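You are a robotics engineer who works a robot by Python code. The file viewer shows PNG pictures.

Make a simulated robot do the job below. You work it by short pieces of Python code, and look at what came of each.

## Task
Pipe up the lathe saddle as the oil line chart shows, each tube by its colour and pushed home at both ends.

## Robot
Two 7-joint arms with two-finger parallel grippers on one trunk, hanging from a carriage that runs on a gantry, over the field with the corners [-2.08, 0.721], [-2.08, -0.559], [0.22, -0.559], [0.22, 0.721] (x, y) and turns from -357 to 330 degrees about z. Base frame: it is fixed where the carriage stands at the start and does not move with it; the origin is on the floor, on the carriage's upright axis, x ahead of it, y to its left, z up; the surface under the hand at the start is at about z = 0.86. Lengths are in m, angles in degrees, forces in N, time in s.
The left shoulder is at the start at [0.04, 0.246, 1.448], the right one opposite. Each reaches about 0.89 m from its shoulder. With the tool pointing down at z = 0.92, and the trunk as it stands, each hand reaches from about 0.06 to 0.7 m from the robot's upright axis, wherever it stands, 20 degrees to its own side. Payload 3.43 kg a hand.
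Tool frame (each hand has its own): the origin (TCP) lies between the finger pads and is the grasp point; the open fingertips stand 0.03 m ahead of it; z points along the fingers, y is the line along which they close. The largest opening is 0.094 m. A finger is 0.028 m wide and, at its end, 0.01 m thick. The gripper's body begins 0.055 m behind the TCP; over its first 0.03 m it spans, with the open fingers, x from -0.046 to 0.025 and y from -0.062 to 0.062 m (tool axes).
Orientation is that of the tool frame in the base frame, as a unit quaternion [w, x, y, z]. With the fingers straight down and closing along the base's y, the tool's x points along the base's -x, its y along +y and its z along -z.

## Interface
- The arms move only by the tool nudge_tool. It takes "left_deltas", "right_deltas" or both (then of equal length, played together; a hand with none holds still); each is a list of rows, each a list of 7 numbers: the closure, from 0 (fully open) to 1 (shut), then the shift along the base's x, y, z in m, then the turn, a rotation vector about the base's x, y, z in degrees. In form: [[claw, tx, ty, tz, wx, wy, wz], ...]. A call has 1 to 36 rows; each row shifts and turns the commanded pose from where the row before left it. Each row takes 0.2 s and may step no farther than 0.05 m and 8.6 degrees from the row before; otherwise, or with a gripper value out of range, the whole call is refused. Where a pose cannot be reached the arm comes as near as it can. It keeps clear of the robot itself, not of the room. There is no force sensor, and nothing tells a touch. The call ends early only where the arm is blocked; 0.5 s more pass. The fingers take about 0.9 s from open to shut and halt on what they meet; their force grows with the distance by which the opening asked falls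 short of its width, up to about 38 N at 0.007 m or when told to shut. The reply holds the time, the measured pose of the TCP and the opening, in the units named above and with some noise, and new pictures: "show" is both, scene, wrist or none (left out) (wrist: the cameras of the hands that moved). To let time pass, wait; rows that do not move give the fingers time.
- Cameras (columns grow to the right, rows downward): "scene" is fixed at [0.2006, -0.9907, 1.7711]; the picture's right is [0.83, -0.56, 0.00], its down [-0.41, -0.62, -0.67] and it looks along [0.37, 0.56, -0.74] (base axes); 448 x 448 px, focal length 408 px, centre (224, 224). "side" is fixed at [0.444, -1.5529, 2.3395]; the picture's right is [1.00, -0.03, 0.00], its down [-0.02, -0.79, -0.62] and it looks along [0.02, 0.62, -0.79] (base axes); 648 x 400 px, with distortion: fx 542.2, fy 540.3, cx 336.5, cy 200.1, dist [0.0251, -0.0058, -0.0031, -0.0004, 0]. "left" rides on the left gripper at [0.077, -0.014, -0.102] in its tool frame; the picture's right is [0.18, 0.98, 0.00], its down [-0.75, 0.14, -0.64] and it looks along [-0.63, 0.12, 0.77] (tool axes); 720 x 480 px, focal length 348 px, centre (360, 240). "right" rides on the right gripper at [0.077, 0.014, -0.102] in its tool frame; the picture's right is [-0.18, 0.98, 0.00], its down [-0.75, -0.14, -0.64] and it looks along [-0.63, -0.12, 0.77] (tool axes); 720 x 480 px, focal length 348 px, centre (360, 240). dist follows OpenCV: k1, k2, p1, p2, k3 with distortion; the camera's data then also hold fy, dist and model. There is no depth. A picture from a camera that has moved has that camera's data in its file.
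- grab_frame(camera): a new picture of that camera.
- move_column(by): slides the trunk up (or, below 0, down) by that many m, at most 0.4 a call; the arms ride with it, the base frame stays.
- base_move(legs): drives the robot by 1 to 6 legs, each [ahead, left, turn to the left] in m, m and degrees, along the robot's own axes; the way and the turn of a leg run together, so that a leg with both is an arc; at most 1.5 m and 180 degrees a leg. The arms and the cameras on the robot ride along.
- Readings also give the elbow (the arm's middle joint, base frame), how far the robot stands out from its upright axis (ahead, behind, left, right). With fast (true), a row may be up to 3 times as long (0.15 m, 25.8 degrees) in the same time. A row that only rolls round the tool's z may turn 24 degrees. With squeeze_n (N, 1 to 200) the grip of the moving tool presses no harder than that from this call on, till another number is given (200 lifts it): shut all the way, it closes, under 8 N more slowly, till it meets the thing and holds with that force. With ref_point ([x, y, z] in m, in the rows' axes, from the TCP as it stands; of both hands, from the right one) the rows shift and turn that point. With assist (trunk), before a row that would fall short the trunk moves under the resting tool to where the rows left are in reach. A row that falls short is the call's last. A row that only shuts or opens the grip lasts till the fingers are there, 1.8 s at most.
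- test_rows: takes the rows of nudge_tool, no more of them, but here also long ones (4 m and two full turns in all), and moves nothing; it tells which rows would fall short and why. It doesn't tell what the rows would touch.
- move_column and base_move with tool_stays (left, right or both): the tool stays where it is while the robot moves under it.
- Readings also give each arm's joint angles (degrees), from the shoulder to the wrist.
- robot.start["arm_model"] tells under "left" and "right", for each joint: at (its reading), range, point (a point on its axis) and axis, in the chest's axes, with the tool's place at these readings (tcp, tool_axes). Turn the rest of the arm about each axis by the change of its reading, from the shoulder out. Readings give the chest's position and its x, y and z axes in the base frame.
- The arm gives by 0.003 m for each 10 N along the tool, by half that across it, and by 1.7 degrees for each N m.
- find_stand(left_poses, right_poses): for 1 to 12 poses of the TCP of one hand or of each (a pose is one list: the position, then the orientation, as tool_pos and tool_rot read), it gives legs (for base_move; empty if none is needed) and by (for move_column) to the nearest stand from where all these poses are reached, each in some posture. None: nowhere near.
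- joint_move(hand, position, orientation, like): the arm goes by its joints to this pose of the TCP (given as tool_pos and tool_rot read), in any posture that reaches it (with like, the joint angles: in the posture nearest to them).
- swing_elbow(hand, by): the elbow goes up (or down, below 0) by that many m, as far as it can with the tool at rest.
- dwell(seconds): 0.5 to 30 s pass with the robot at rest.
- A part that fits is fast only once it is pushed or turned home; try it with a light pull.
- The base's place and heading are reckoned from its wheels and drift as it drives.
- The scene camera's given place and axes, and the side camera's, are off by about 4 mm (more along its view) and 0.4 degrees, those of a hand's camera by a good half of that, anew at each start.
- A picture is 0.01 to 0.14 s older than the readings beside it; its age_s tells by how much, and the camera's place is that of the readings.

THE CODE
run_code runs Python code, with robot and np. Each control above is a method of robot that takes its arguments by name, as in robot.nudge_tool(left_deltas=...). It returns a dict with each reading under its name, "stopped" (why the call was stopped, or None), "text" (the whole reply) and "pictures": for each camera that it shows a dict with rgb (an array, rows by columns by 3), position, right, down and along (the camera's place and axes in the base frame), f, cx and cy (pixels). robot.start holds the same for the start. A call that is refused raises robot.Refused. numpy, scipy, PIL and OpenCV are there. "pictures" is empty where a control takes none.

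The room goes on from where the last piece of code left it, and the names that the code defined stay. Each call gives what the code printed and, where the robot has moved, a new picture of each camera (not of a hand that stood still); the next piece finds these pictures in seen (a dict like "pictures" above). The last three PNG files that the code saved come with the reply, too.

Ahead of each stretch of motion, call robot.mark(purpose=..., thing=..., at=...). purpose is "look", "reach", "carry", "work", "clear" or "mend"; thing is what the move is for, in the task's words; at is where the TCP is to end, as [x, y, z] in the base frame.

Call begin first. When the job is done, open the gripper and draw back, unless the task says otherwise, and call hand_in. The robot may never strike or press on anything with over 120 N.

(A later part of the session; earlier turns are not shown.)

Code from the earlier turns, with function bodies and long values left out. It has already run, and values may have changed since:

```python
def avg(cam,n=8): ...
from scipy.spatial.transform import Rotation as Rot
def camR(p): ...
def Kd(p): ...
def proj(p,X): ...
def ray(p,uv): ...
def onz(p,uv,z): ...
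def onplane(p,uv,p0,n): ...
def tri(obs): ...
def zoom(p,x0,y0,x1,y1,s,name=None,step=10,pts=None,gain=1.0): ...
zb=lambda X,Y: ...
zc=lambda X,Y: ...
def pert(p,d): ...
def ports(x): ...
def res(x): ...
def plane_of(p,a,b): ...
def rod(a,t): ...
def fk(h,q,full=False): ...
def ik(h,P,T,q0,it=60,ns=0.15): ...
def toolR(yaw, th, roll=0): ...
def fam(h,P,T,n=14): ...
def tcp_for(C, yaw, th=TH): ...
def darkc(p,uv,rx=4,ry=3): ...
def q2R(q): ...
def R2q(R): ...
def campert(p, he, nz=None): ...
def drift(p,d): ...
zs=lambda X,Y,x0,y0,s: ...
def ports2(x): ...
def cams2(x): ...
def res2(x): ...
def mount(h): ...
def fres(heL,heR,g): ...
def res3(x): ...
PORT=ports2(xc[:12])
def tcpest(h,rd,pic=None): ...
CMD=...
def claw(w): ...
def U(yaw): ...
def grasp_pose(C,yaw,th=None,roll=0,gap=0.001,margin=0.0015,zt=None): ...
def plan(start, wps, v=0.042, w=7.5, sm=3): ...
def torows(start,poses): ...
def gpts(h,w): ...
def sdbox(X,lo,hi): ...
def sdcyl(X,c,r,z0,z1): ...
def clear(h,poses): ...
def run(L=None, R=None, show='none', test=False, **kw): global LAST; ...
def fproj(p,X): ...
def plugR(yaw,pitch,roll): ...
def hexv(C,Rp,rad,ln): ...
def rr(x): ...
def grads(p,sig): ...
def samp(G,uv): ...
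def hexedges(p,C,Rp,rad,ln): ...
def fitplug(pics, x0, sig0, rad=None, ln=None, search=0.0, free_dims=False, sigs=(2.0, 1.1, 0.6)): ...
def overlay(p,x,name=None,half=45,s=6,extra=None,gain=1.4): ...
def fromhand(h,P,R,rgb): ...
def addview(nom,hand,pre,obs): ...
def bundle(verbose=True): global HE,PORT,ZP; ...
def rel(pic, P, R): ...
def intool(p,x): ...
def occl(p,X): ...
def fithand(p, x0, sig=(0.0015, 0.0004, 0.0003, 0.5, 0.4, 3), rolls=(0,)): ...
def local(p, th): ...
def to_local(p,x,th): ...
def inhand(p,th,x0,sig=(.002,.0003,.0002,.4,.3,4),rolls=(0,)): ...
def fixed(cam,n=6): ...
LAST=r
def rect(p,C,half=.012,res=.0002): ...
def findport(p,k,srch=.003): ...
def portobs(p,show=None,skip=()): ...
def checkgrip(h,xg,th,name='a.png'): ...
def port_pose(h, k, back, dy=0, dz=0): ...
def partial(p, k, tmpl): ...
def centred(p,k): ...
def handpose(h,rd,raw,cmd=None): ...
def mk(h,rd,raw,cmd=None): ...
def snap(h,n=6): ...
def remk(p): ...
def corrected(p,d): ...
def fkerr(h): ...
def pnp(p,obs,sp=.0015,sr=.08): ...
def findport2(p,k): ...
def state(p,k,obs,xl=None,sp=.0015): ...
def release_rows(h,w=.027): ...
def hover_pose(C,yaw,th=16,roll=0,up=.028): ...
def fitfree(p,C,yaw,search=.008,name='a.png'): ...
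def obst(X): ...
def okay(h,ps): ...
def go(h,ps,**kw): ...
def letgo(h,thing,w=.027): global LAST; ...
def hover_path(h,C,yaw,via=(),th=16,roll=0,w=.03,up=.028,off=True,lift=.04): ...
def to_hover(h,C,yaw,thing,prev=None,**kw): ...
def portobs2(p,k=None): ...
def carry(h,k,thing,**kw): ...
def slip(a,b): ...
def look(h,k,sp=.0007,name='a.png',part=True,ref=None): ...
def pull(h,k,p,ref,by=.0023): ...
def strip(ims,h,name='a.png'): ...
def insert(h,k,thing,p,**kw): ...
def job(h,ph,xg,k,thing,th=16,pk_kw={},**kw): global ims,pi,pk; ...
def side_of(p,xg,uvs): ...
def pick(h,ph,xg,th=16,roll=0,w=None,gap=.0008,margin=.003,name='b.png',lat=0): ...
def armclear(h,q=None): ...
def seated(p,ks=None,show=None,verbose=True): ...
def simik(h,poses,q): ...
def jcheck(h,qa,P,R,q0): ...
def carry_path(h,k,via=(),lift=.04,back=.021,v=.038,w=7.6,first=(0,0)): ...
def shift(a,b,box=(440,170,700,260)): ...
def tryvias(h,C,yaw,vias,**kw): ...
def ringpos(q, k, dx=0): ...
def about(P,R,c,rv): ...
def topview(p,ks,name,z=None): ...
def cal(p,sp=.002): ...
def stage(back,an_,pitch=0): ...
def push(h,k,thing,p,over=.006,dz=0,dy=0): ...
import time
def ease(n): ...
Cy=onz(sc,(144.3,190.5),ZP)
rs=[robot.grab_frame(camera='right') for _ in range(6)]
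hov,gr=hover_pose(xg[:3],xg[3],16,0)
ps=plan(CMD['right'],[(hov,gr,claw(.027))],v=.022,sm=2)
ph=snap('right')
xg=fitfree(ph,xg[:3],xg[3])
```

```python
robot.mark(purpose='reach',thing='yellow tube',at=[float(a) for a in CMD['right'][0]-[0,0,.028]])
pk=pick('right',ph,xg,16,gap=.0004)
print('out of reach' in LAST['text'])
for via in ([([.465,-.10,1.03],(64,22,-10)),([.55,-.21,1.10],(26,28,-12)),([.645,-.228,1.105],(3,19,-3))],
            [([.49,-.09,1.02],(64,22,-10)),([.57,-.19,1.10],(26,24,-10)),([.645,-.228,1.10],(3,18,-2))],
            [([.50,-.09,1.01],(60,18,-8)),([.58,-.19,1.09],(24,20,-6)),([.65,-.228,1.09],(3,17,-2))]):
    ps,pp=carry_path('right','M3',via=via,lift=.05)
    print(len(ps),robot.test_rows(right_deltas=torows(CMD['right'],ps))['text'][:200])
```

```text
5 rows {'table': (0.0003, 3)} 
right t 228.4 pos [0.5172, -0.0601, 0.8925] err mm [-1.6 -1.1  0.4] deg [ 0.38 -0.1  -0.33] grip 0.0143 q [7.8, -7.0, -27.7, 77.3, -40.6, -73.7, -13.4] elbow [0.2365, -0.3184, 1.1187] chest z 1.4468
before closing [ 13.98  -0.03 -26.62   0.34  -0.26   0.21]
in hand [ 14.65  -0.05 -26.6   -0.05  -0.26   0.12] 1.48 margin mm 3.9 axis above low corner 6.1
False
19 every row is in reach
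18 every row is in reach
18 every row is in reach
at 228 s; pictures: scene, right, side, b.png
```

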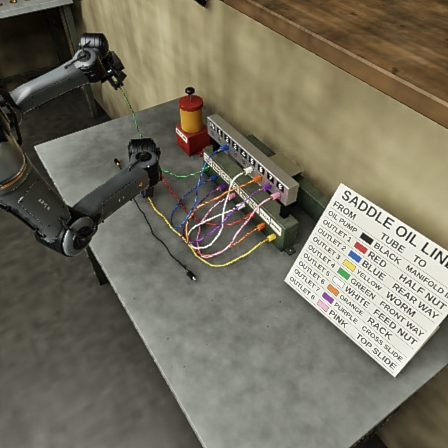

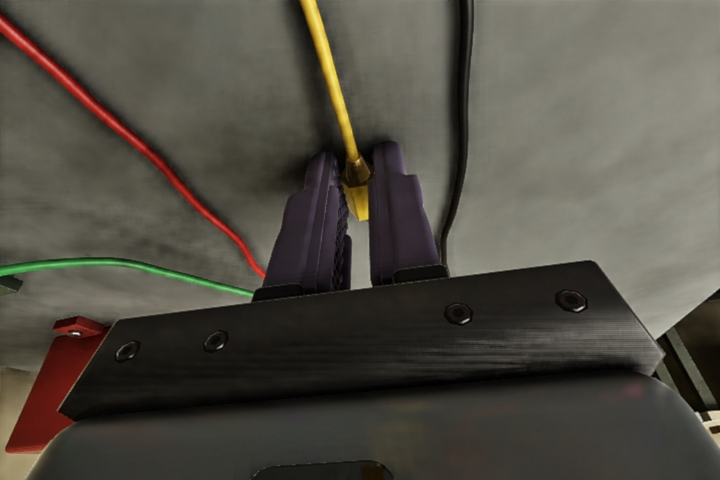

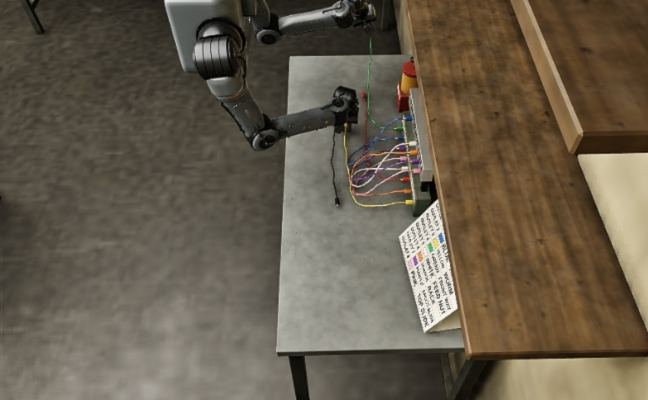

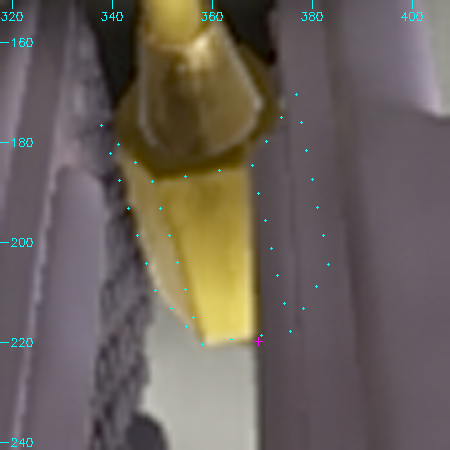

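```python
pi=carry('right','M3','yellow tube',via=[([.49,-.095,1.02],(64,22,-10)),([.565,-.20,1.10],(26,24,-10)),([.645,-.228,1.10],(3,18,-2))],lift=.05)
print('out of reach' in LAST['text'],fkerr('right'))
seated(pi,['M2','M5','M6','M7','M8'])
```

```text
18 rows {'table': (0.0064, 0), 'manif': (0.0256, 17)} 
right t 232.7 pos [0.6918, -0.2287, 1.0692] err mm [-1.5 -0.4  0.2] deg [-0.34 -0.06 -0.17] grip 0.0143 q [22.1, -3.3, -15.9, 90.2, -16.8, -97.0, 32.8] elbow [0.3168, -0.348, 1.1447] chest z 1.4482
MIN(0.3,0.3) M1(0.1,0.2) 
target port (0.0,0.2) c0.22
in hand [ 13.94   0.03 -26.63   0.43  -0.42  -0.91] 1.34
M3 hex front - port mm [-21.16  -0.26   0.73] axis [1.    0.002 0.   ] hand-cmd [ 0.1 -0.   0.2] sd [0.35 0.28 0.31]
False (array([ 0.2, -0.3,  1.1]), array([-0.43, -0.14, -0.21]))
M5(-0.5,-0.1 s1.4) M6(-1.5,1.0 s1.4) M7(-0.6,0.1 s1.5)
at 233 s; pictures: scene, right, side, a.png
```

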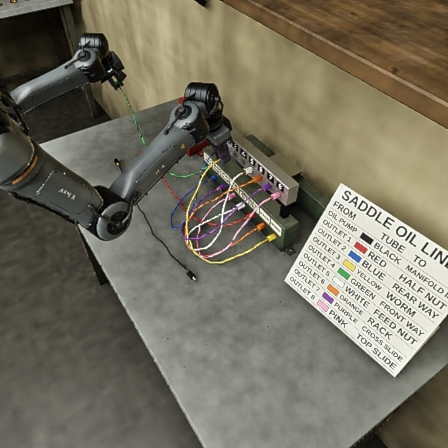

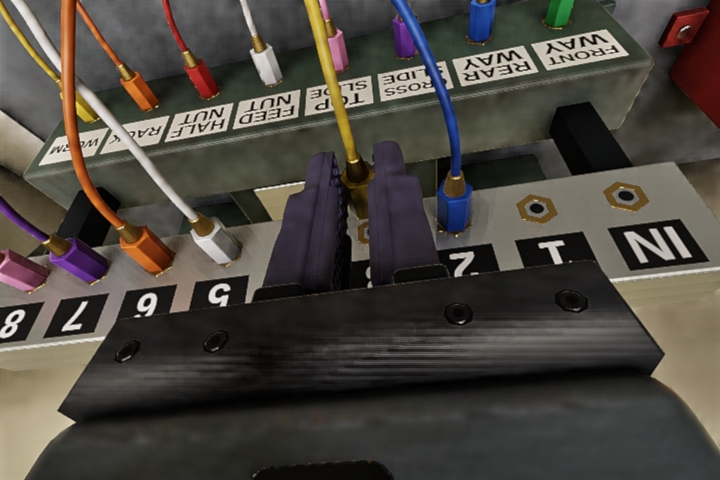

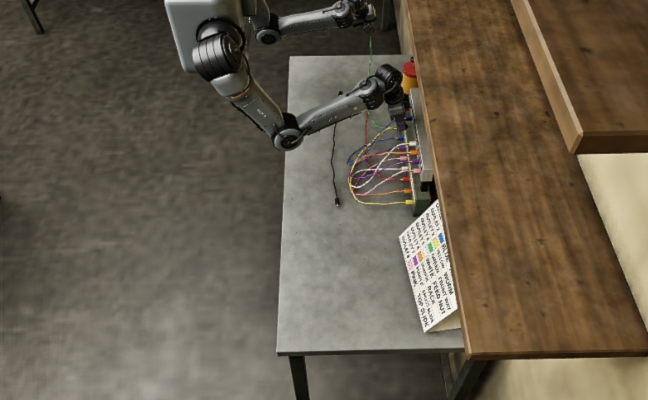

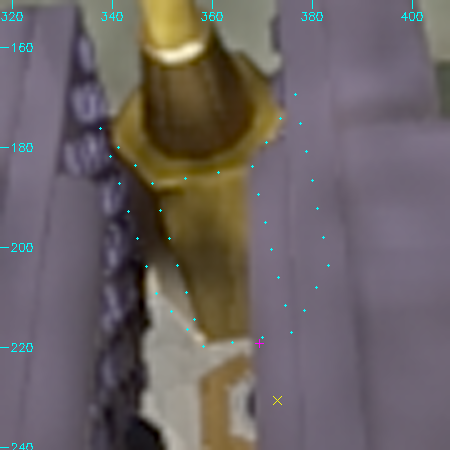

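```python
ok,ims=insert('right','M3','yellow tube',pi,over=.007)
zoom(pi,0,190,260,310,5,'b.png',step=20,gain=1.2)
```

```text
right t 234.2 pos [0.7147, -0.2275, 1.0688] err mm [-6.9  0.6  1.3] deg [-0.68  0.63 -0.22] grip 0.0143 q [26.2, -4.0, -15.4, 84.1, -16.4, -95.7, 32.0] elbow [0.3408, -0.3444, 1.1585] chest z 1.4481
fk err (array([-4.9,  0.8,  2.3]), array([-0.65,  0.59, -0.11]))
MIN(0.2,1.3) M1(0.4,1.2) 
slip px (np.float64(0.0), np.float64(-0.4), 0.8631423115730286)
M3 hex front - port mm [-0.17 -0.03 -0.37] axis [ 1.     0.002 -0.012] hand-cmd [-6.6  0.1  1. ] sd [0.47 0.34 0.42]
right t 235.0 pos [0.7142, -0.2276, 1.0684] err mm [1.4 0.5 0.9] deg [-0.36 -0.18 -0.06] grip 0.0143 q [25.1, -3.5, -15.7, 85.5, -16.3, -95.1, 32.3] elbow [0.3343, -0.35, 1.157] chest z 1.4478
fk err (array([ 0.3, -0.4,  0.2]), array([-0.43, -0.18, -0.27]))
MIN(1.1,-0.8) M1(0.8,-0.9) 
slip px (np.float64(0.0), np.float64(-0.6), 0.8847430944442749)
M3 hex front - port mm [-0.44 -0.04 -0.46] axis [1.    0.002 0.002] hand-cmd [ 1.8 -0.1  0.5] sd [0.47 0.34 0.41]
HOME
at 235 s; pictures: scene, right, side, a.png, b.png
```

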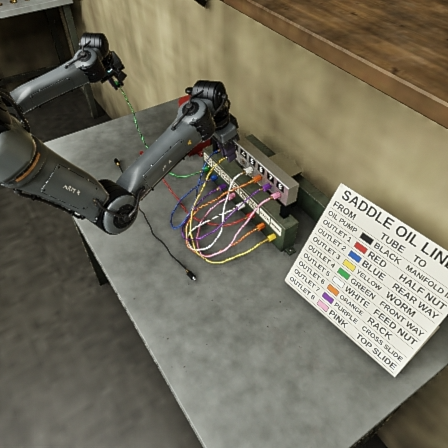

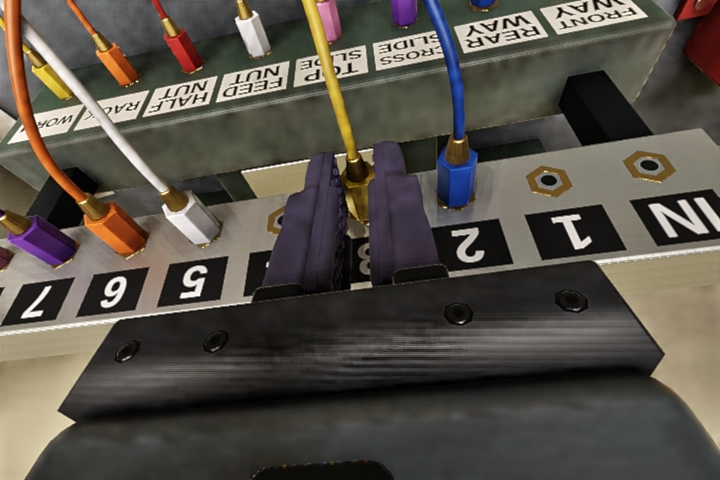

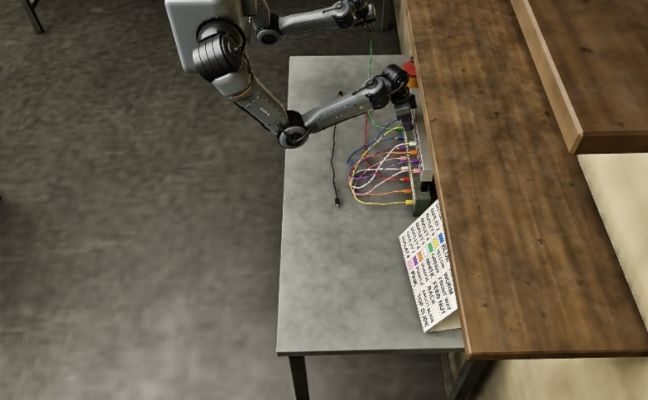

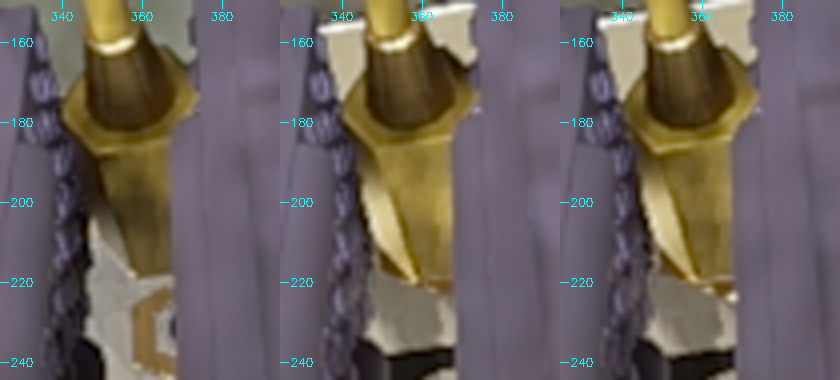

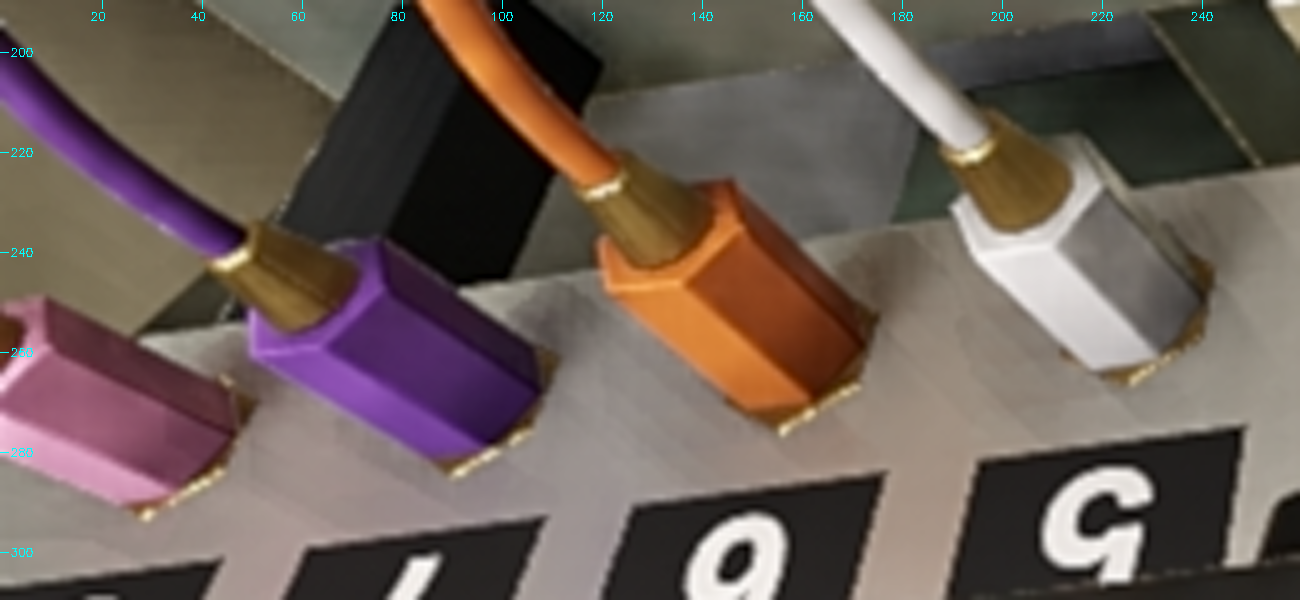

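```python
sc=fixed('scene',10);sd=fixed('side',10)
zoom(sc,105,140,300,295,6,'a.png',gain=1.2)
zoom(sd,320,80,440,220,7,'b.png',gain=1.2)
seated(ims[-1],['M2','M5','M6','M7'])
```

```text
M2(-1.7,0.4 s1.3) M5(-1.8,0.7 s1.5) M6(-2.3,2.2 s1.2) M7(-1.8,1.6 s1.4)
at 235 s; pictures: a.png, b.png
```

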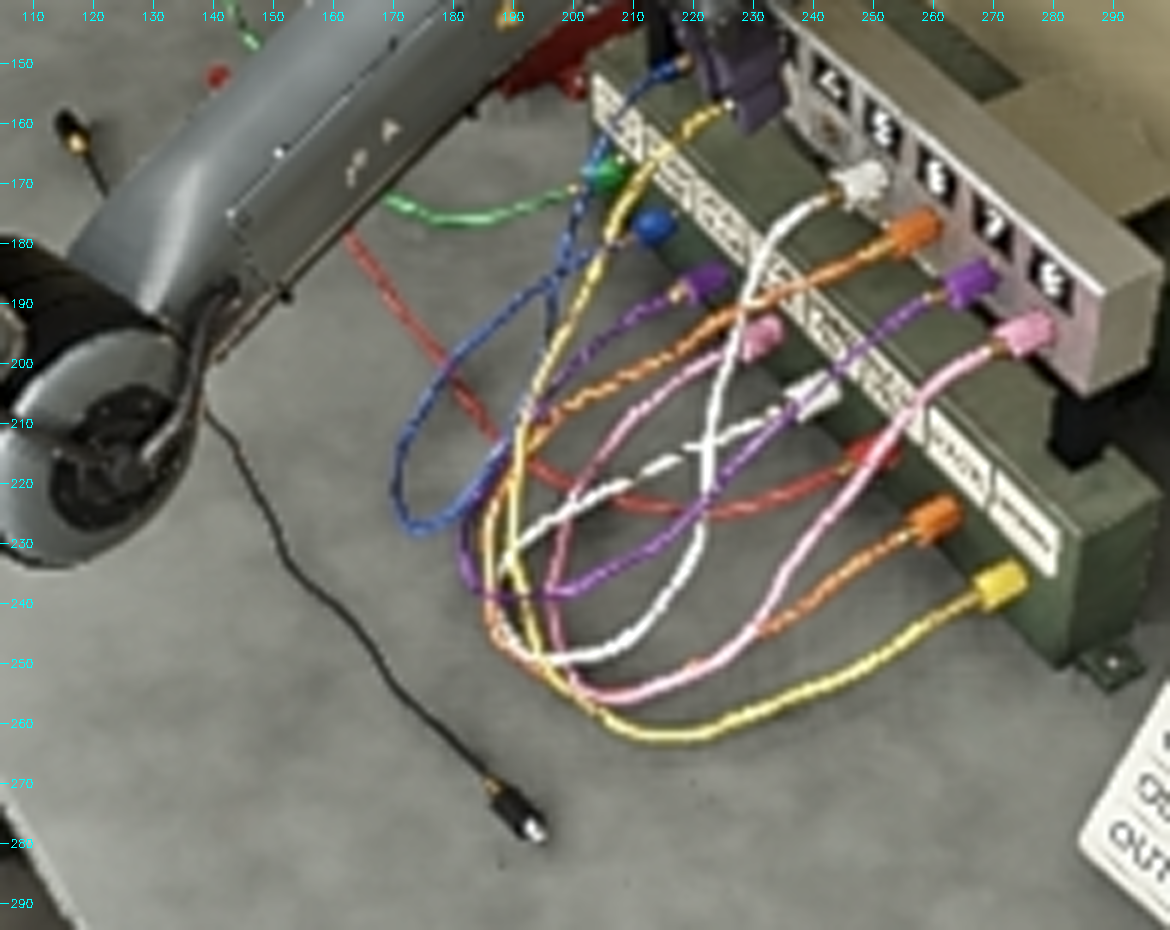

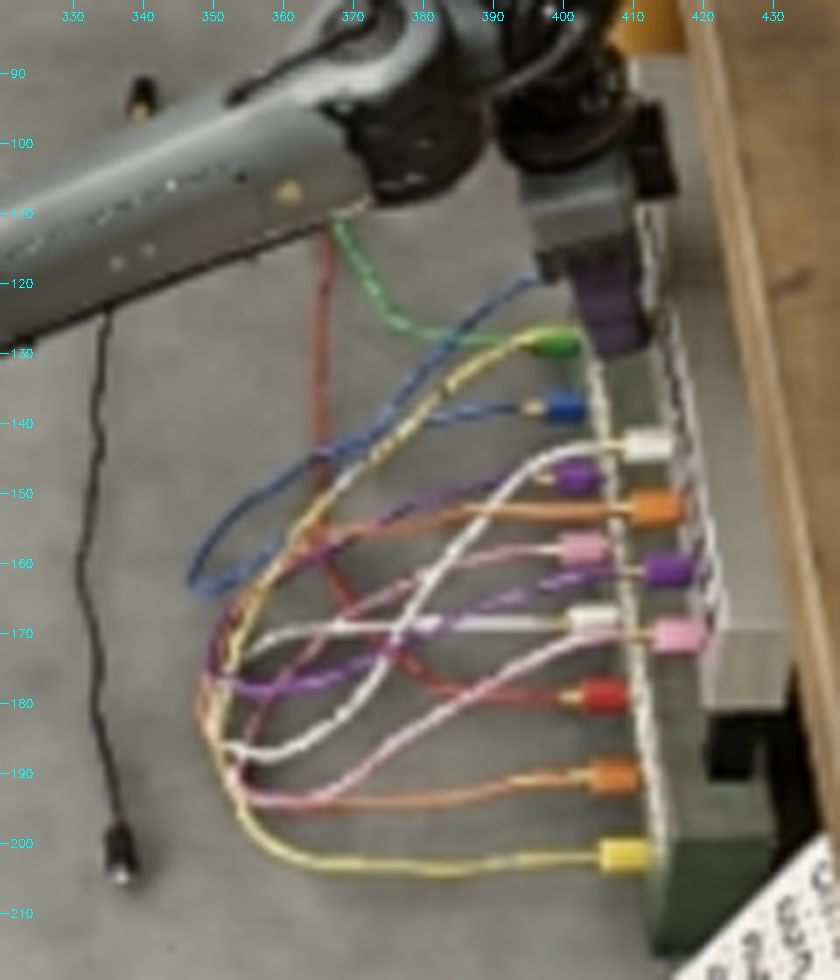

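```python
Cb=onz(sc,(190.3,275.3),ZP);print(Cb,onz(sd,(336.8,201),ZP),onz(sc,(183,267.5),ZP-.002),onz(sd,(335.7,193),ZP-.002))
Cb=(Cb+onz(sd,(336.8,201),ZP))/2
psR,hovR=hover_path('right',Cb,-88,via=[([.62,-.29,1.115],(-18,18,0)),([.49,-.39,1.05],(-70,16,0))],w=.027)
print(len(psR),clear('right',psR),robot.test_rows(right_deltas=torows(CMD['right'],psR))['text'])
def both(pl,pr):
    n=max(len(pl),len(pr));a=list(pl)+[pl[-1]]*(n-len(pl));b=list(pr)+[pr[-1]]*(n-len(pr))
    return robot.test_rows(left_deltas=torows(CMD['left'],a),right_deltas=torows(CMD['right'],b))['text']
def lpath(k,via,back=.021,v=.038):
    pp,pR=port_pose('left',k,back);pp=pp+[0,0,.0005]
    wps=[(np.array(a[0],float),toolR(*a[1]),1) for a in via]+[(pp+[-.014,0,.008],pR,1),(pp,pR,1,.012)]
    return plan(CMD['left'],wps,v=v,w=7.6),pp
for via in ([([.55,.15,1.08],(60,22,-15)),([.54,-.08,1.11],(25,22,-5)),([.585,-.235,1.115],(5,18,0)),([.645,-.268,1.10],(0,16,0))],
            [([.55,.15,1.08],(55,22,-12)),([.54,-.08,1.11],(15,24,5)),([.585,-.235,1.115],(-3,20,5)),([.645,-.268,1.10],(0,16,0))]):
    psL,pp=lpath('M4',via);print(len(psL),pp,clear('left',psL),both(psL,psR))
```

```text
[ 0.4744 -0.4126  0.8661] [ 0.477  -0.4087  0.8661] [ 0.4715 -0.378   0.8641] [ 0.4741 -0.3716  0.8641]
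17 {'table': (0.029, 16), 'manif': (0.0097, 0)} every row is in reach
23 [ 0.6972 -0.2681  1.0687] {'manif': (0.0226, 22)} left hand would fall short: row 20, 21, 22 (row 20: the arm would meet the robot's body; short by 0.033 m and 2.0 degrees; the last pose is in reach with the trunk moved by -0.25 m; with assist the robot looks for a place from which the rows are in reach)
23 [ 0.6972 -0.2681  1.0687] {'manif': (0.0226, 22)} left hand would fall short: row 20, 21, 22, 23 (row 20: the arm would meet the robot's body; short by 0.031 m and 2.0 degrees; the last pose is in reach with the trunk moved by -0.25 m; with assist the robot looks for a place from which the rows are in reach)
at 235 s; pictures: scene, side
```

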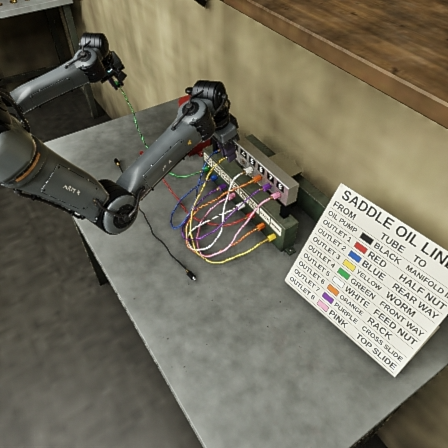

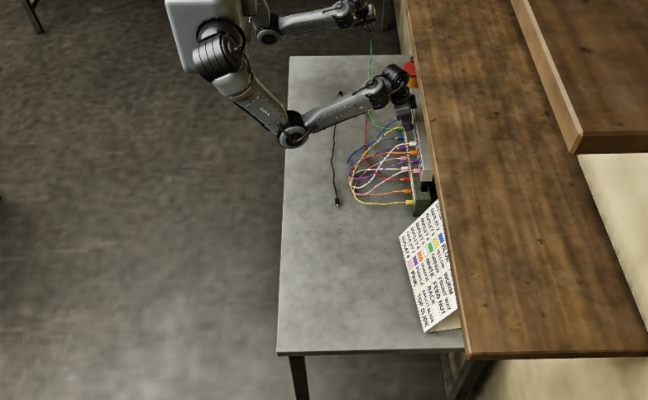

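```python
via=[([.55,.15,1.08],(60,22,-15)),([.54,-.08,1.11],(25,22,-5)),([.585,-.235,1.115],(5,18,0)),([.645,-.268,1.10],(0,16,0))]
psL,pp=lpath('M4',via);psLx=psL+[(psL[-1][0]+[.028,0,0],psL[-1][1],1)]
def rpark(Pw,ori):
    st=[CMD['right'][0],CMD['right'][1],claw(.027)]
    wps=[(st[0]-st[1][:,2]*.04+[-.012,0,0],st[1],st[2],.025),(np.array([.62,-.30,1.115]),toolR(-18,18,0),st[2]),(np.array(Pw,float),toolR(*ori),st[2])]
    return plan(st,wps,v=.04,w=7.8)
for Pw,ori in (([.45,-.62,1.05],(-60,16,0)),([.47,-.52,1.05],(-70,16,0)),([.46,-.47,1.03],(-80,16,0)),([.46,-.44,1.0],(-85,12,0)),([.44,-.42,1.0],(-60,16,0))):
    pr=rpark(Pw,ori);print(Pw,len(pr),both(psLx,pr)[:330])
```

```text
[0.45, -0.62, 1.05] 16 left hand would fall short: row 20, 21, 22, 24 (row 20: the arm would meet the robot's body; short by 0.033 m and 2.0 degrees; no clear posture reaches the last pose from here; with assist the robot looks for a place from which the rows are in reach)
[0.47, -0.52, 1.05] 14 left hand would fall short: row 20, 21, 22, 24 (row 20: the arm would meet the robot's body; short by 0.033 m and 2.0 degrees; no clear posture reaches the last pose from here; with assist the robot looks for a place from which the rows are in reach)
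[0.46, -0.47, 1.03] 15 left hand would fall short: row 20, 21, 22, 24 (row 20: the arm would meet the robot's body; short by 0.033 m and 2.0 degrees; no clear posture reaches the last pose from here; with assist the robot looks for a place from which the rows are in reach)
[0.46, -0.44, 1.0] 15 left hand would fall short: row 20, 21, 22, 24 (row 20: the arm would meet the robot's body; short by 0.033 m and 2.0 degrees; no clear posture reaches the last pose from here; with assist the robot looks for a place from which the rows are in reach)
[0.44, -0.42, 1.0] 13 left hand would fall short: row 20, 21, 22, 24 (row 20: the arm would meet the robot's body; short by 0.033 m and 2.0 degrees; no clear posture reaches the last pose from here; with assist the robot looks for a place from which the rows are in reach)
at 235 s; pictures: scene, side
```

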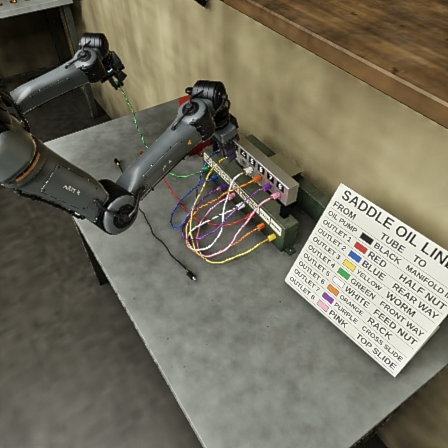

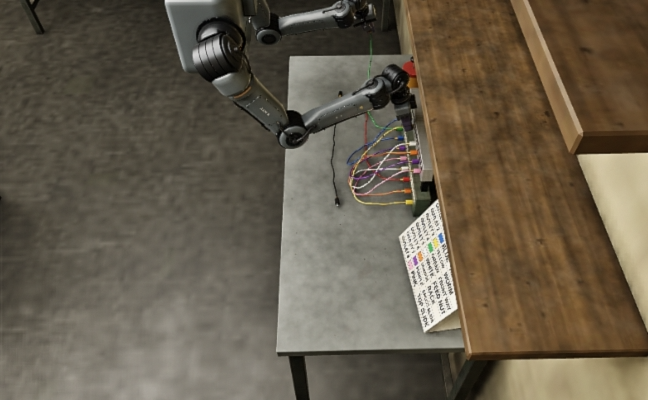

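```python
def lpath(k,via,roll=0,back=.021,v=.038,h='left',pre=[]):
    pp,pR=port_pose(h,k,back);pp,pR=about(pp,pR,PORT[k],[roll,0,0]);pp=pp+[0,0,.0005]
    wps=list(pre)+[(np.array(a[0],float),toolR(*a[1]),1) for a in via]+[(pp+[-.014,0,.008],pR,1),(pp,pR,1,.012)]
    return plan(CMD[h],wps,v=v,w=7.6),pp
for ro in (-10,-15,-20,-25,-30):
    via=[([.55,.15,1.08],(60,22,-18)),([.54,-.07,1.11],(25,22,min(ro,-12))),([.585,-.215,1.115],(5,18,ro)),([.645,-.255,1.10],(0,16,ro))]
    psL,pp=lpath('M4',via,ro);psLx=psL+[(psL[-1][0]+[.028,0,0],psL[-1][1],1)]
    print(ro,len(psL),pp.round(4),clear('left',psL),both(psLx,psR)[:300])
```

```text
-10 22 [ 0.6972 -0.2636  1.0683] {'manif': (0.0226, 21)} left hand would fall short: row 18, 19, 20, 21, 22, 23 (row 18: the arm would meet the robot's body; short by 0.024 m and 2.0 degrees; the last pose is in reach with the trunk moved by -0.2 m; with assist the robot looks for a place from which the rows are in reach)
-15 22 [ 0.6972 -0.2613  1.0678] {'manif': (0.0226, 21)} left hand would fall short: row 17, 18, 19, 20, 21, 22, 23 (row 17: the arm would meet the robot's body; short by 0.009 m and 1.0 degrees; the last pose is in reach with the trunk moved by -0.2 m; with assist the robot looks for a place from which the rows are in reach)
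-20 22 [ 0.6972 -0.2591  1.0671] {'manif': (0.0226, 21)} left hand would fall short: row 17, 18, 19, 20, 21, 22, 23 (row 17: the arm would meet the robot's body; short by 0.026 m and 3.0 degrees; the last pose is in reach with the trunk moved by -0.2 m; with assist the robot looks for a place from which the rows are in reach)
-25 22 [ 0.6972 -0.257   1.0662] {'manif': (0.0226, 21)} left hand would fall short: row 16, 17, 18, 19, 20, 21, 22, 23 (row 16: the arm would meet the robot's body; short by 0.008 m and 1.0 degrees; the last pose is in reach with the trunk moved by -0.2 m; with assist the robot looks for a place from which the rows are in reach)
-30 22 [ 0.6972 -0.255   1.0652] {'manif': (0.0226, 21)} left hand would fall short: row 16, 17, 18, 19, 20, 21, 22, 23 (row 16: the arm would meet the robot's body; short by 0.037 m and 5.0 degrees; the last pose is in reach with the trunk moved by -0.2 m; with assist the robot looks for a place from which the rows are in reach)
at 235 s; pictures: scene, side
```

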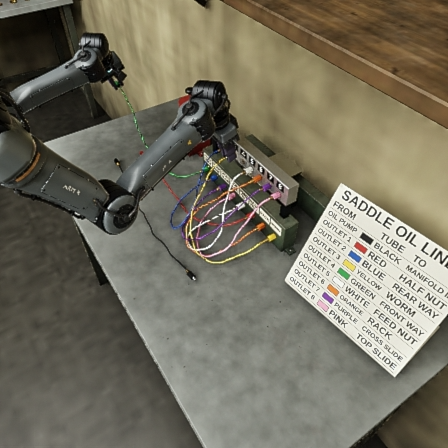

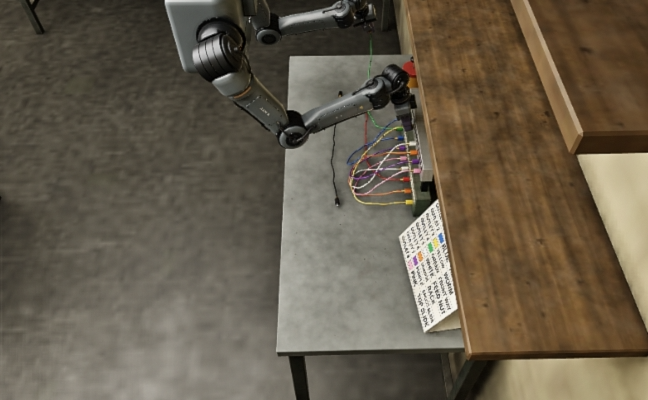

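```python
for ro in (5,10,15,20):
  for xx in (.54,.60):
    via=[([xx+.01,.15,1.09],(60,22,-15)),([xx,-.07,1.115],(25,20,0)),([max(xx+.02,.585),-.225,1.115],(5,16,ro)),([.648,-.268,1.10],(0,15,ro))]
    psL,pp=lpath('M4',via,ro);psLx=psL+[(psL[-1][0]+[.028,0,0],psL[-1][1],1)]
    print(ro,xx,len(psL),both(psLx,psR)[:260])
print(robot.find_stand(left_poses=[list(map(float,pp))+list(map(float,np.roll(Rot.from_matrix(lpath('M4',via,0)[0][-1][1]).as_quat(),1)))]))
```

```text
5 0.54 23 left hand would fall short: row 19, 20, 21, 24 (row 19: the arm would meet the robot's body; short by 0.009 m and 1.0 degrees; no clear posture reaches the last pose from here; with assist the robot looks for a place from which the rows are in reach)
5 0.6 22 left hand would fall short: row 19, 20, 21, 22, 23 (row 19: the arm would meet the robot's body; short by 0.023 m and 1.0 degrees; no clear posture reaches the last pose from here; with assist the robot looks for a place from which the rows are in reach)
10 0.54 23 left hand would fall short: row 14, 15, 16 (row 14: joint 6 at its end (1 is at the shoulder); short by 0.038 m and 5.0 degrees; no clear posture reaches the last pose from here; with assist the robot looks for a place from which the rows are in reach)
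10 0.6 22 left hand would fall short: row 19, 20, 21, 22, 23 (row 19: the arm would meet the robot's body; short by 0.02 m and 1.0 degrees; no clear posture reaches the last pose from here; with assist the robot looks for a place from which the rows are in reach)
15 0.54 23 left hand would fall short: row 13, 14, 15, 16, 17 (row 13: joint 6 at its end (1 is at the shoulder); short by 0.008 m and 1.0 degrees; no clear posture reaches the last pose from here; with assist the robot looks for a place from which the rows are in reach)
15 0.6 22 left hand would fall short: row 19, 20, 21, 23 (row 19: the arm would meet the robot's body; short by 0.023 m and 1.0 degrees; no clear posture reaches the last pose from here; with assist the robot looks for a place from which the rows are in reach)
20 0.54 23 left hand would fall short: row 13, 14, 15, 16, 17 (row 13: joint 6 at its end (1 is at the shoulder); short by 0.011 m and 2.0 degrees; no clear posture reaches the last pose from here; with assist the robot looks for a place from which the rows are in reach)
20 0.6 22 left hand would fall short: row 15, 16, 20, 21, 22, 23 (row 15: joint 6 at its end (1 is at the shoulder); short by 0.014 m and 2.0 degrees; no clear posture reaches the last pose from here; with assist the robot looks for a place from which the rows are in re
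{'stopped': None, 'text': 'legs: [[0.075, -0.15, 0.0]]\nby: 0.0', 'legs': [[0.075, -0.15, 0.0]], 'by': 0.0, 'pictures': {}}
at 235 s; pictures: scene, side
```

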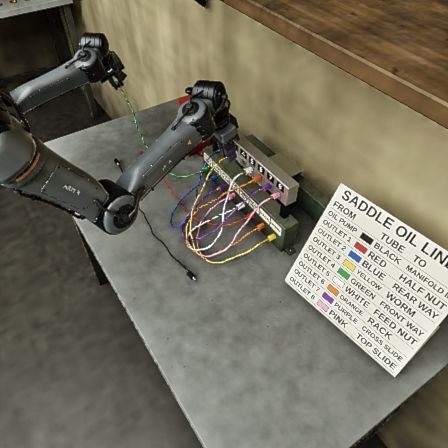

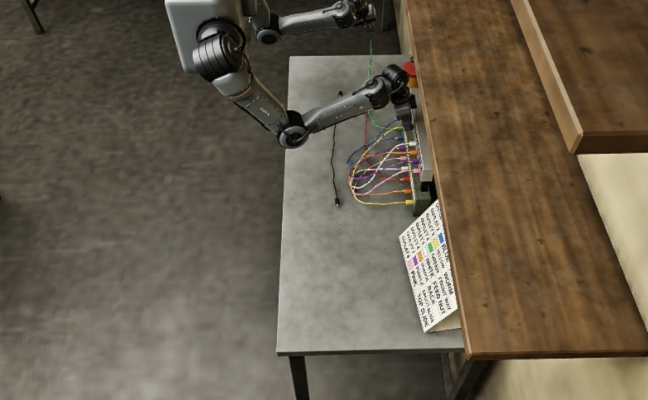

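```python
rng=np.random.default_rng(2);goodL=[];t0=time.time();U_=rng.uniform
for i in range(150):
    ro=round(U_(0,12));x1=round(U_(.50,.58),3);z1=round(U_(1.08,1.12),3)
    via=[([round(x1+U_(0,.04),3),.15,1.07],(round(U_(45,70)),round(U_(16,26)),round(U_(-18,-8)))),
         ([x1,-.07,z1],(round(U_(5,40)),round(U_(14,28)),round(U_(-8,8)))),
         ([round(U_(.56,.62),3),-.235,1.11],(round(U_(-10,10)),round(U_(14,26)),round(ro+U_(-5,5)))),([.655,-.27,1.095],(0,round(U_(14,18)),ro))]
    psL,pp=lpath('M4',via,ro);psLx=psL+[(psL[-1][0]+[.028,0,0],psL[-1][1],1)]
    t=both(psLx,psR)
    if t.startswith('every'): goodL.append((via,ro));print(len(psL),ro,via)
    if len(goodL)>=8 or time.time()-t0>150: break
print(i,time.time()-t0)
```

```text
149 137.10004234313965
at 235 s; pictures: scene, side
```

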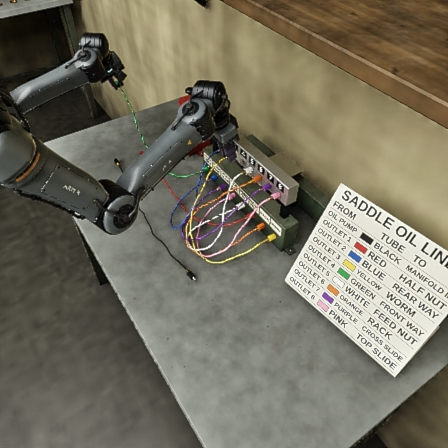

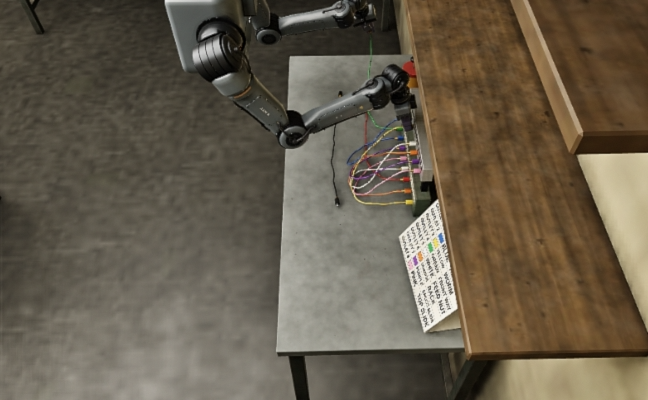

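```python
P,R,_=CMD['right']
for y in (-.10,-.06,-.03,.008):
    ps=plan(CMD['right'],[(P+[-.05,0,.03],R,1),(np.array([.66,y,1.095]),toolR(0,14),1),(np.array([.697,y,1.069]),toolR(0,14),1),(np.array([.725,y,1.069]),toolR(0,14),1)],v=.035)
    print(y,len(ps),robot.test_rows(right_deltas=torows(CMD['right'],ps))['text'][:330])
print([j['range'] for j in robot.start['arm_model']['left']['joints']] if 'joints' in robot.start['arm_model']['left'] else robot.start['arm_model']['left'])
```

```text
-0.1 10 every row is in reach
-0.06 11 every row is in reach
-0.03 12 every row is in reach
0.008 13 right hand would fall short: row 9, 10 (row 9: the arm would meet the robot's body; short by 0.016 m and 0.0 degrees; another posture of the arm reaches the last pose; with assist the robot looks for a place from which the rows are in reach)
{'at': [37.36, -16.7, -36.3, 71.47, 26.6, -113.03, 13.63], 'range': [[-66.0, 170.0], [-23.0, 147.0], [-147.0, 147.0], [2.0, 144.0], [-84.0, 84.0], [-115.0, 115.0], [-172.0, 172.0]], 'point': [[0.04, 0.1732, 0.0], [0.04, 0.2462, 0.0], [0.0991, 0.217, -0.0774], [0.2537, 0.1311, -0.2384], [0.4621, -0.0498, -0.1681], [0.532, -0.0668, -0.1375], [0.532, -0.0668, -0.1925]], 'axis': [[0.0, -1.0, 0.0], [0.7948, 0.0, 0.6069], [-0.5813, 0.2874, 0.7613], [-0.6111, -0.7719, -0.1752], [-0.3804, 0.0923, 0.9202], [-0.2356, -0.9719, 0.0001], [-0.0003, 0.0001, 1.0]], 'slides': [False, False, False, False, False, False, False], 'tcp': [0.532, -0.0668, -0.3275], 'tool_axes': [[-1.0, -0.0001, -0.0003], [-0.0001, 1.0, -0.0001], [0.0003, -0.0001, -1.0]]}
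at 235 s; pictures: scene, side
```

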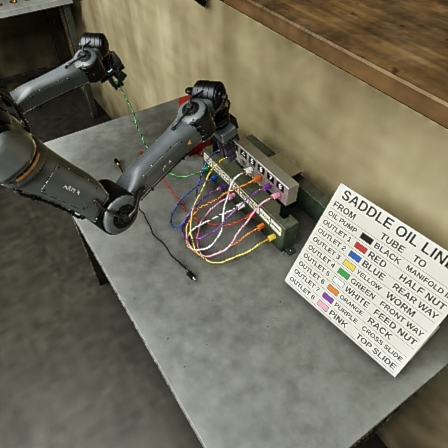

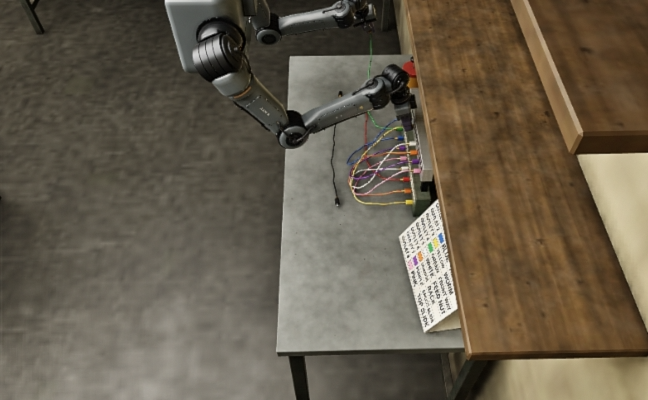

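```python
wps=[(np.array([.57,.15,1.075]),toolR(58,22,-14),1),(np.array([.565,-.06,1.11]),toolR(22,20,-3),1)]
psL=plan(CMD['left'],wps,v=.034,w=7.0)
t=both(psL,psR);print(len(psL),len(psR),clear('left',psL),t)
if t.startswith('every'):
    letgo('right','yellow tube')
    robot.mark(purpose='carry',thing='green tube',at=[.697,-.268,1.069])
    run(L=psL,R=psR);print('out of reach' in LAST['text'],fkerr('left'),fkerr('right'))
    phb=snap('right');xgb=fitfree(phb,Cb,-88)
```

```text
15 17 {} every row is in reach
opened 0.0272 t 235.9
left t 239.7 pos [0.5644, -0.0608, 1.1116] err mm [-0.6 -0.8  1.6] deg [ 0.15 -0.17  0.11] grip 0.0143 q [22.1, 16.0, -51.0, 116.5, 25.1, -111.0, 49.3] elbow [0.3047, 0.1878, 1.1476] chest z 1.4476
right t 239.7 pos [0.4739, -0.3935, 0.9202] err mm [-1.2  0.4 -0.6] deg [-0.34  0.14 -0.38] grip 0.0272 q [-8.7, 21.1, -22.7, 107.5, 6.6, -97.8, 107.4] elbow [0.1437, -0.488, 1.1241] chest z 1.4476
False (array([-0.2, -0.9,  2.4]), array([ 0.06, -0.21,  0.08])) (array([-1.3,  1.2,  0.4]), array([-0.29,  0.18, -0.34]))
plug [  0.4766  -0.4086   0.8662 -85.6477   0.065    2.3537] 1.59
at 240 s; pictures: scene, right, left, side, a.png
```

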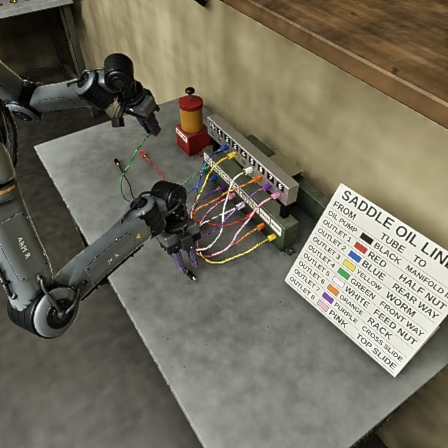

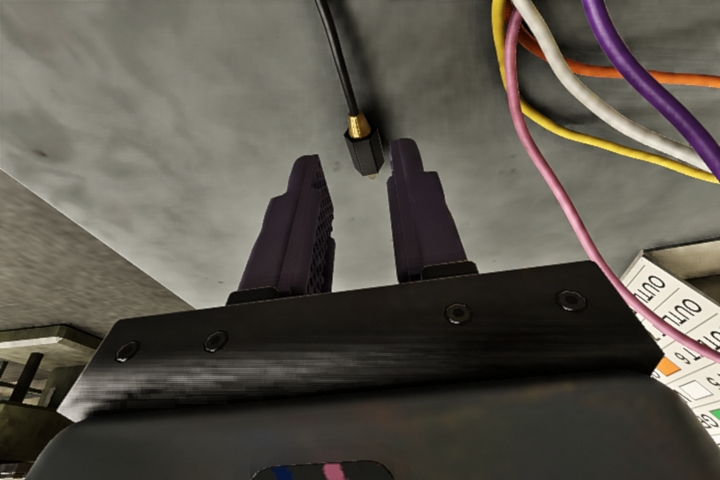

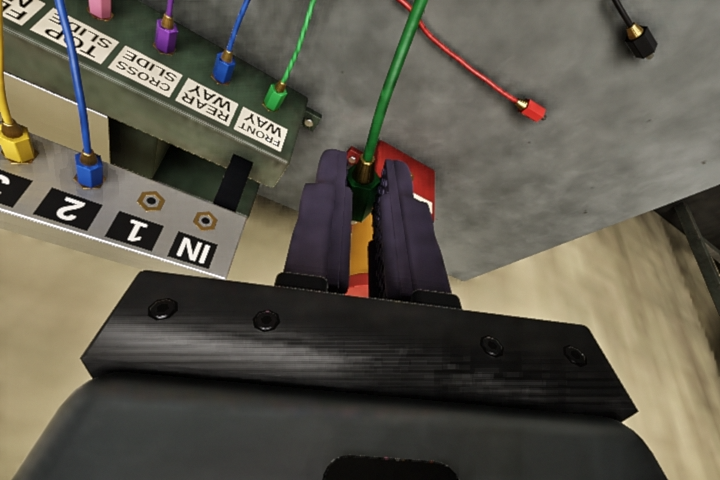

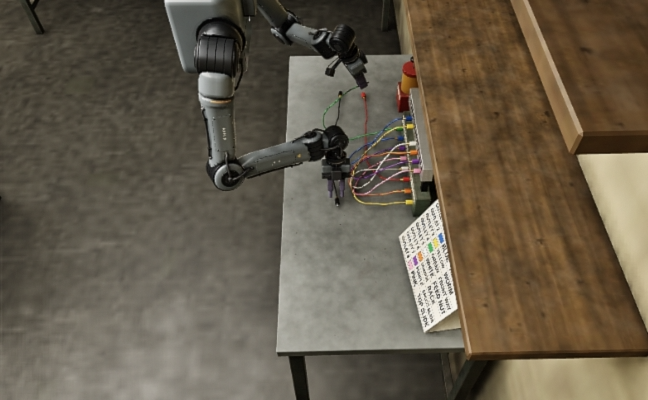

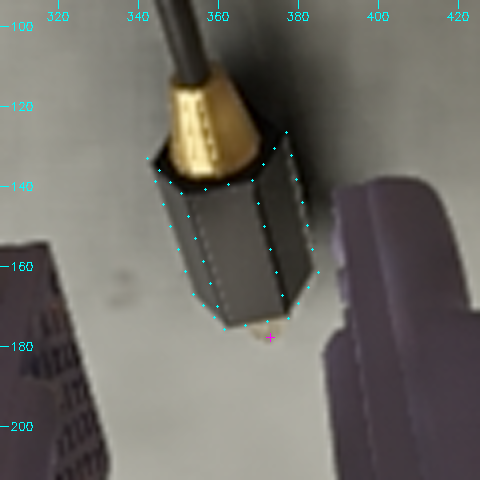

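```python
def ltest(ro,via):
    psL,pp=lpath('M4',via,ro);psLx=psL+[(psL[-1][0]+[.028,0,0],psL[-1][1],1)]
    t=robot.test_rows(left_deltas=torows(CMD['left'],psLx))['text'];print(ro,len(psL),t[:300]);return psL,pp,t.startswith('every')
for ro in (0,8):
    for via in ([([.595,-.22,1.11],(5,18,ro)),([.65,-.268,1.095],(0,16,ro))],[([.62,-.20,1.11],(8,18,ro)),([.66,-.265,1.095],(0,15,ro))]):
        ltest(ro,via)
```

```text
0 11 left hand would fall short: row 8, 9, 10, 12 (row 8: the arm would meet the robot's body; short by 0.027 m and 1.0 degrees; another posture of the arm reaches the last pose; with assist the robot looks for a place from which the rows are in reach)
0 11 left hand would fall short: row 8, 9, 10, 12 (row 8: the arm would meet the robot's body; short by 0.025 m and 2.0 degrees; another posture of the arm reaches the last pose; with assist the robot looks for a place from which the rows are in reach)
8 11 left hand would fall short: row 8, 9, 10, 11, 12 (row 8: the arm would meet the robot's body; short by 0.017 m and 1.0 degrees; no clear posture reaches the last pose from here; it does with the tool turned by [-10.0, -10.0, -4.0] degrees about the base axes; with assist the robot looks for a place 
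8 11 left hand would fall short: row 8, 9, 10, 12 (row 8: the arm would meet the robot's body; short by 0.015 m and 1.0 degrees; no clear posture reaches the last pose from here; it does with the tool turned by [-10.0, -10.0, -4.0] degrees about the base axes; with assist the robot looks for a place from
at 240 s; pictures: scene, side
```

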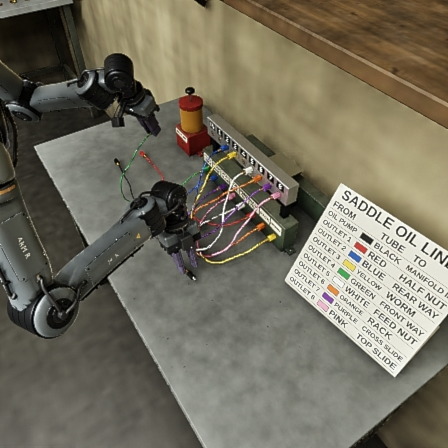

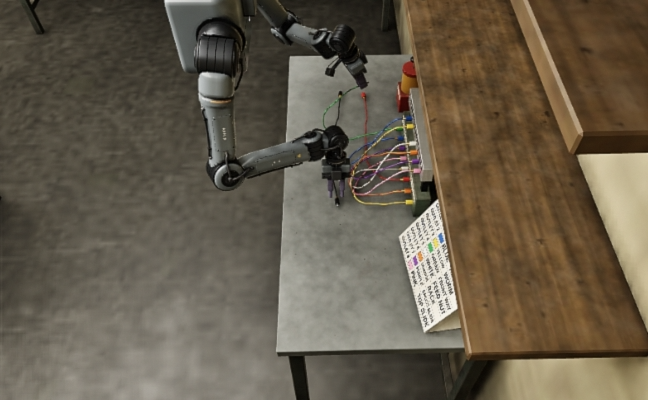

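```python
from scipy.optimize import least_squares
ch=np.array([.1231,-.1303,1.4476])
def ikfam(h,P,R,q0,zs):
    q=np.array(q0,float)
    for z in zs:
        def f(q):
            p,T,pts,_=fk(h,q,True);return np.r_[(p+ch-P)*1000,Rot.from_matrix(T@R.T).as_rotvec(degrees=True)*3,(pts[3][2]+ch[2]-z)*300]
        s=least_squares(f,q);q=s.x;pts=fk(h,q,True)[2]+ch
        print('  z',z,'cost %.2f'%s.cost,q.round(0),'elbow',pts[3].round(3))
q0=LAST['left_joint angles']
print('now');ikfam('left',CMD['left'][0],CMD['left'][1],q0,[1.148,1.18,1.21,1.24,1.28,1.32])
pp,pR=port_pose('left','M4',0)
print('M4');ikfam('left',pp,pR,[40,0,-60,70,30,-90,40],[1.21,1.23,1.26,1.29,1.32,1.36])
```

```text
now
  z 1.148 cost 0.00 [  22.   16.  -52.  116.   27. -111.   48.] elbow [0.307 0.188 1.148]
  z 1.18 cost 0.00 [  33.   21.  -66.  114.   51. -114.   37.] elbow [0.352 0.209 1.18 ]
  z 1.21 cost 0.00 [  42.   22.  -77.  113.   68. -118.   31.] elbow [0.385 0.215 1.21 ]
  z 1.24 cost 0.00 [  50.   22.  -87.  111.   80. -122.   27.] elbow [0.414 0.216 1.24 ]
  z 1.28 cost 0.00 [  60.   21.  -99.  109.   94. -128.   24.] elbow [0.444 0.209 1.28 ]
  z 1.32 cost 0.00 [  69.   19. -110.  107.  105. -134.   23.] elbow [0.468 0.196 1.32 ]
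M4
  z 1.21 cost 49.44 [ 42. -23. -35.  50.   4. -85.  37.] elbow [ 0.388 -0.032  1.239]
  z 1.23 cost 10.94 [ 43. -23. -35.  49.   4. -85.  37.] elbow [ 0.39  -0.035  1.244]
  z 1.26 cost 0.00 [ 44. -29. -33.  42.  31. -81.  11.] elbow [ 0.384 -0.062  1.26 ]
  z 1.29 cost 0.00 [ 48. -35. -23.  32.  49. -73.  -8.] elbow [ 0.383 -0.09   1.29 ]
  z 1.32 cost 0.00 [ 54. -40.  -9.  24.  57. -63. -19.] elbow [ 0.388 -0.105  1.32 ]
  z 1.36 cost 0.00 [ 63. -42.  12.  13.  61. -47. -27.] elbow [ 0.404 -0.108  1.36 ]
at 240 s; pictures: none, as the robot has not moved
```

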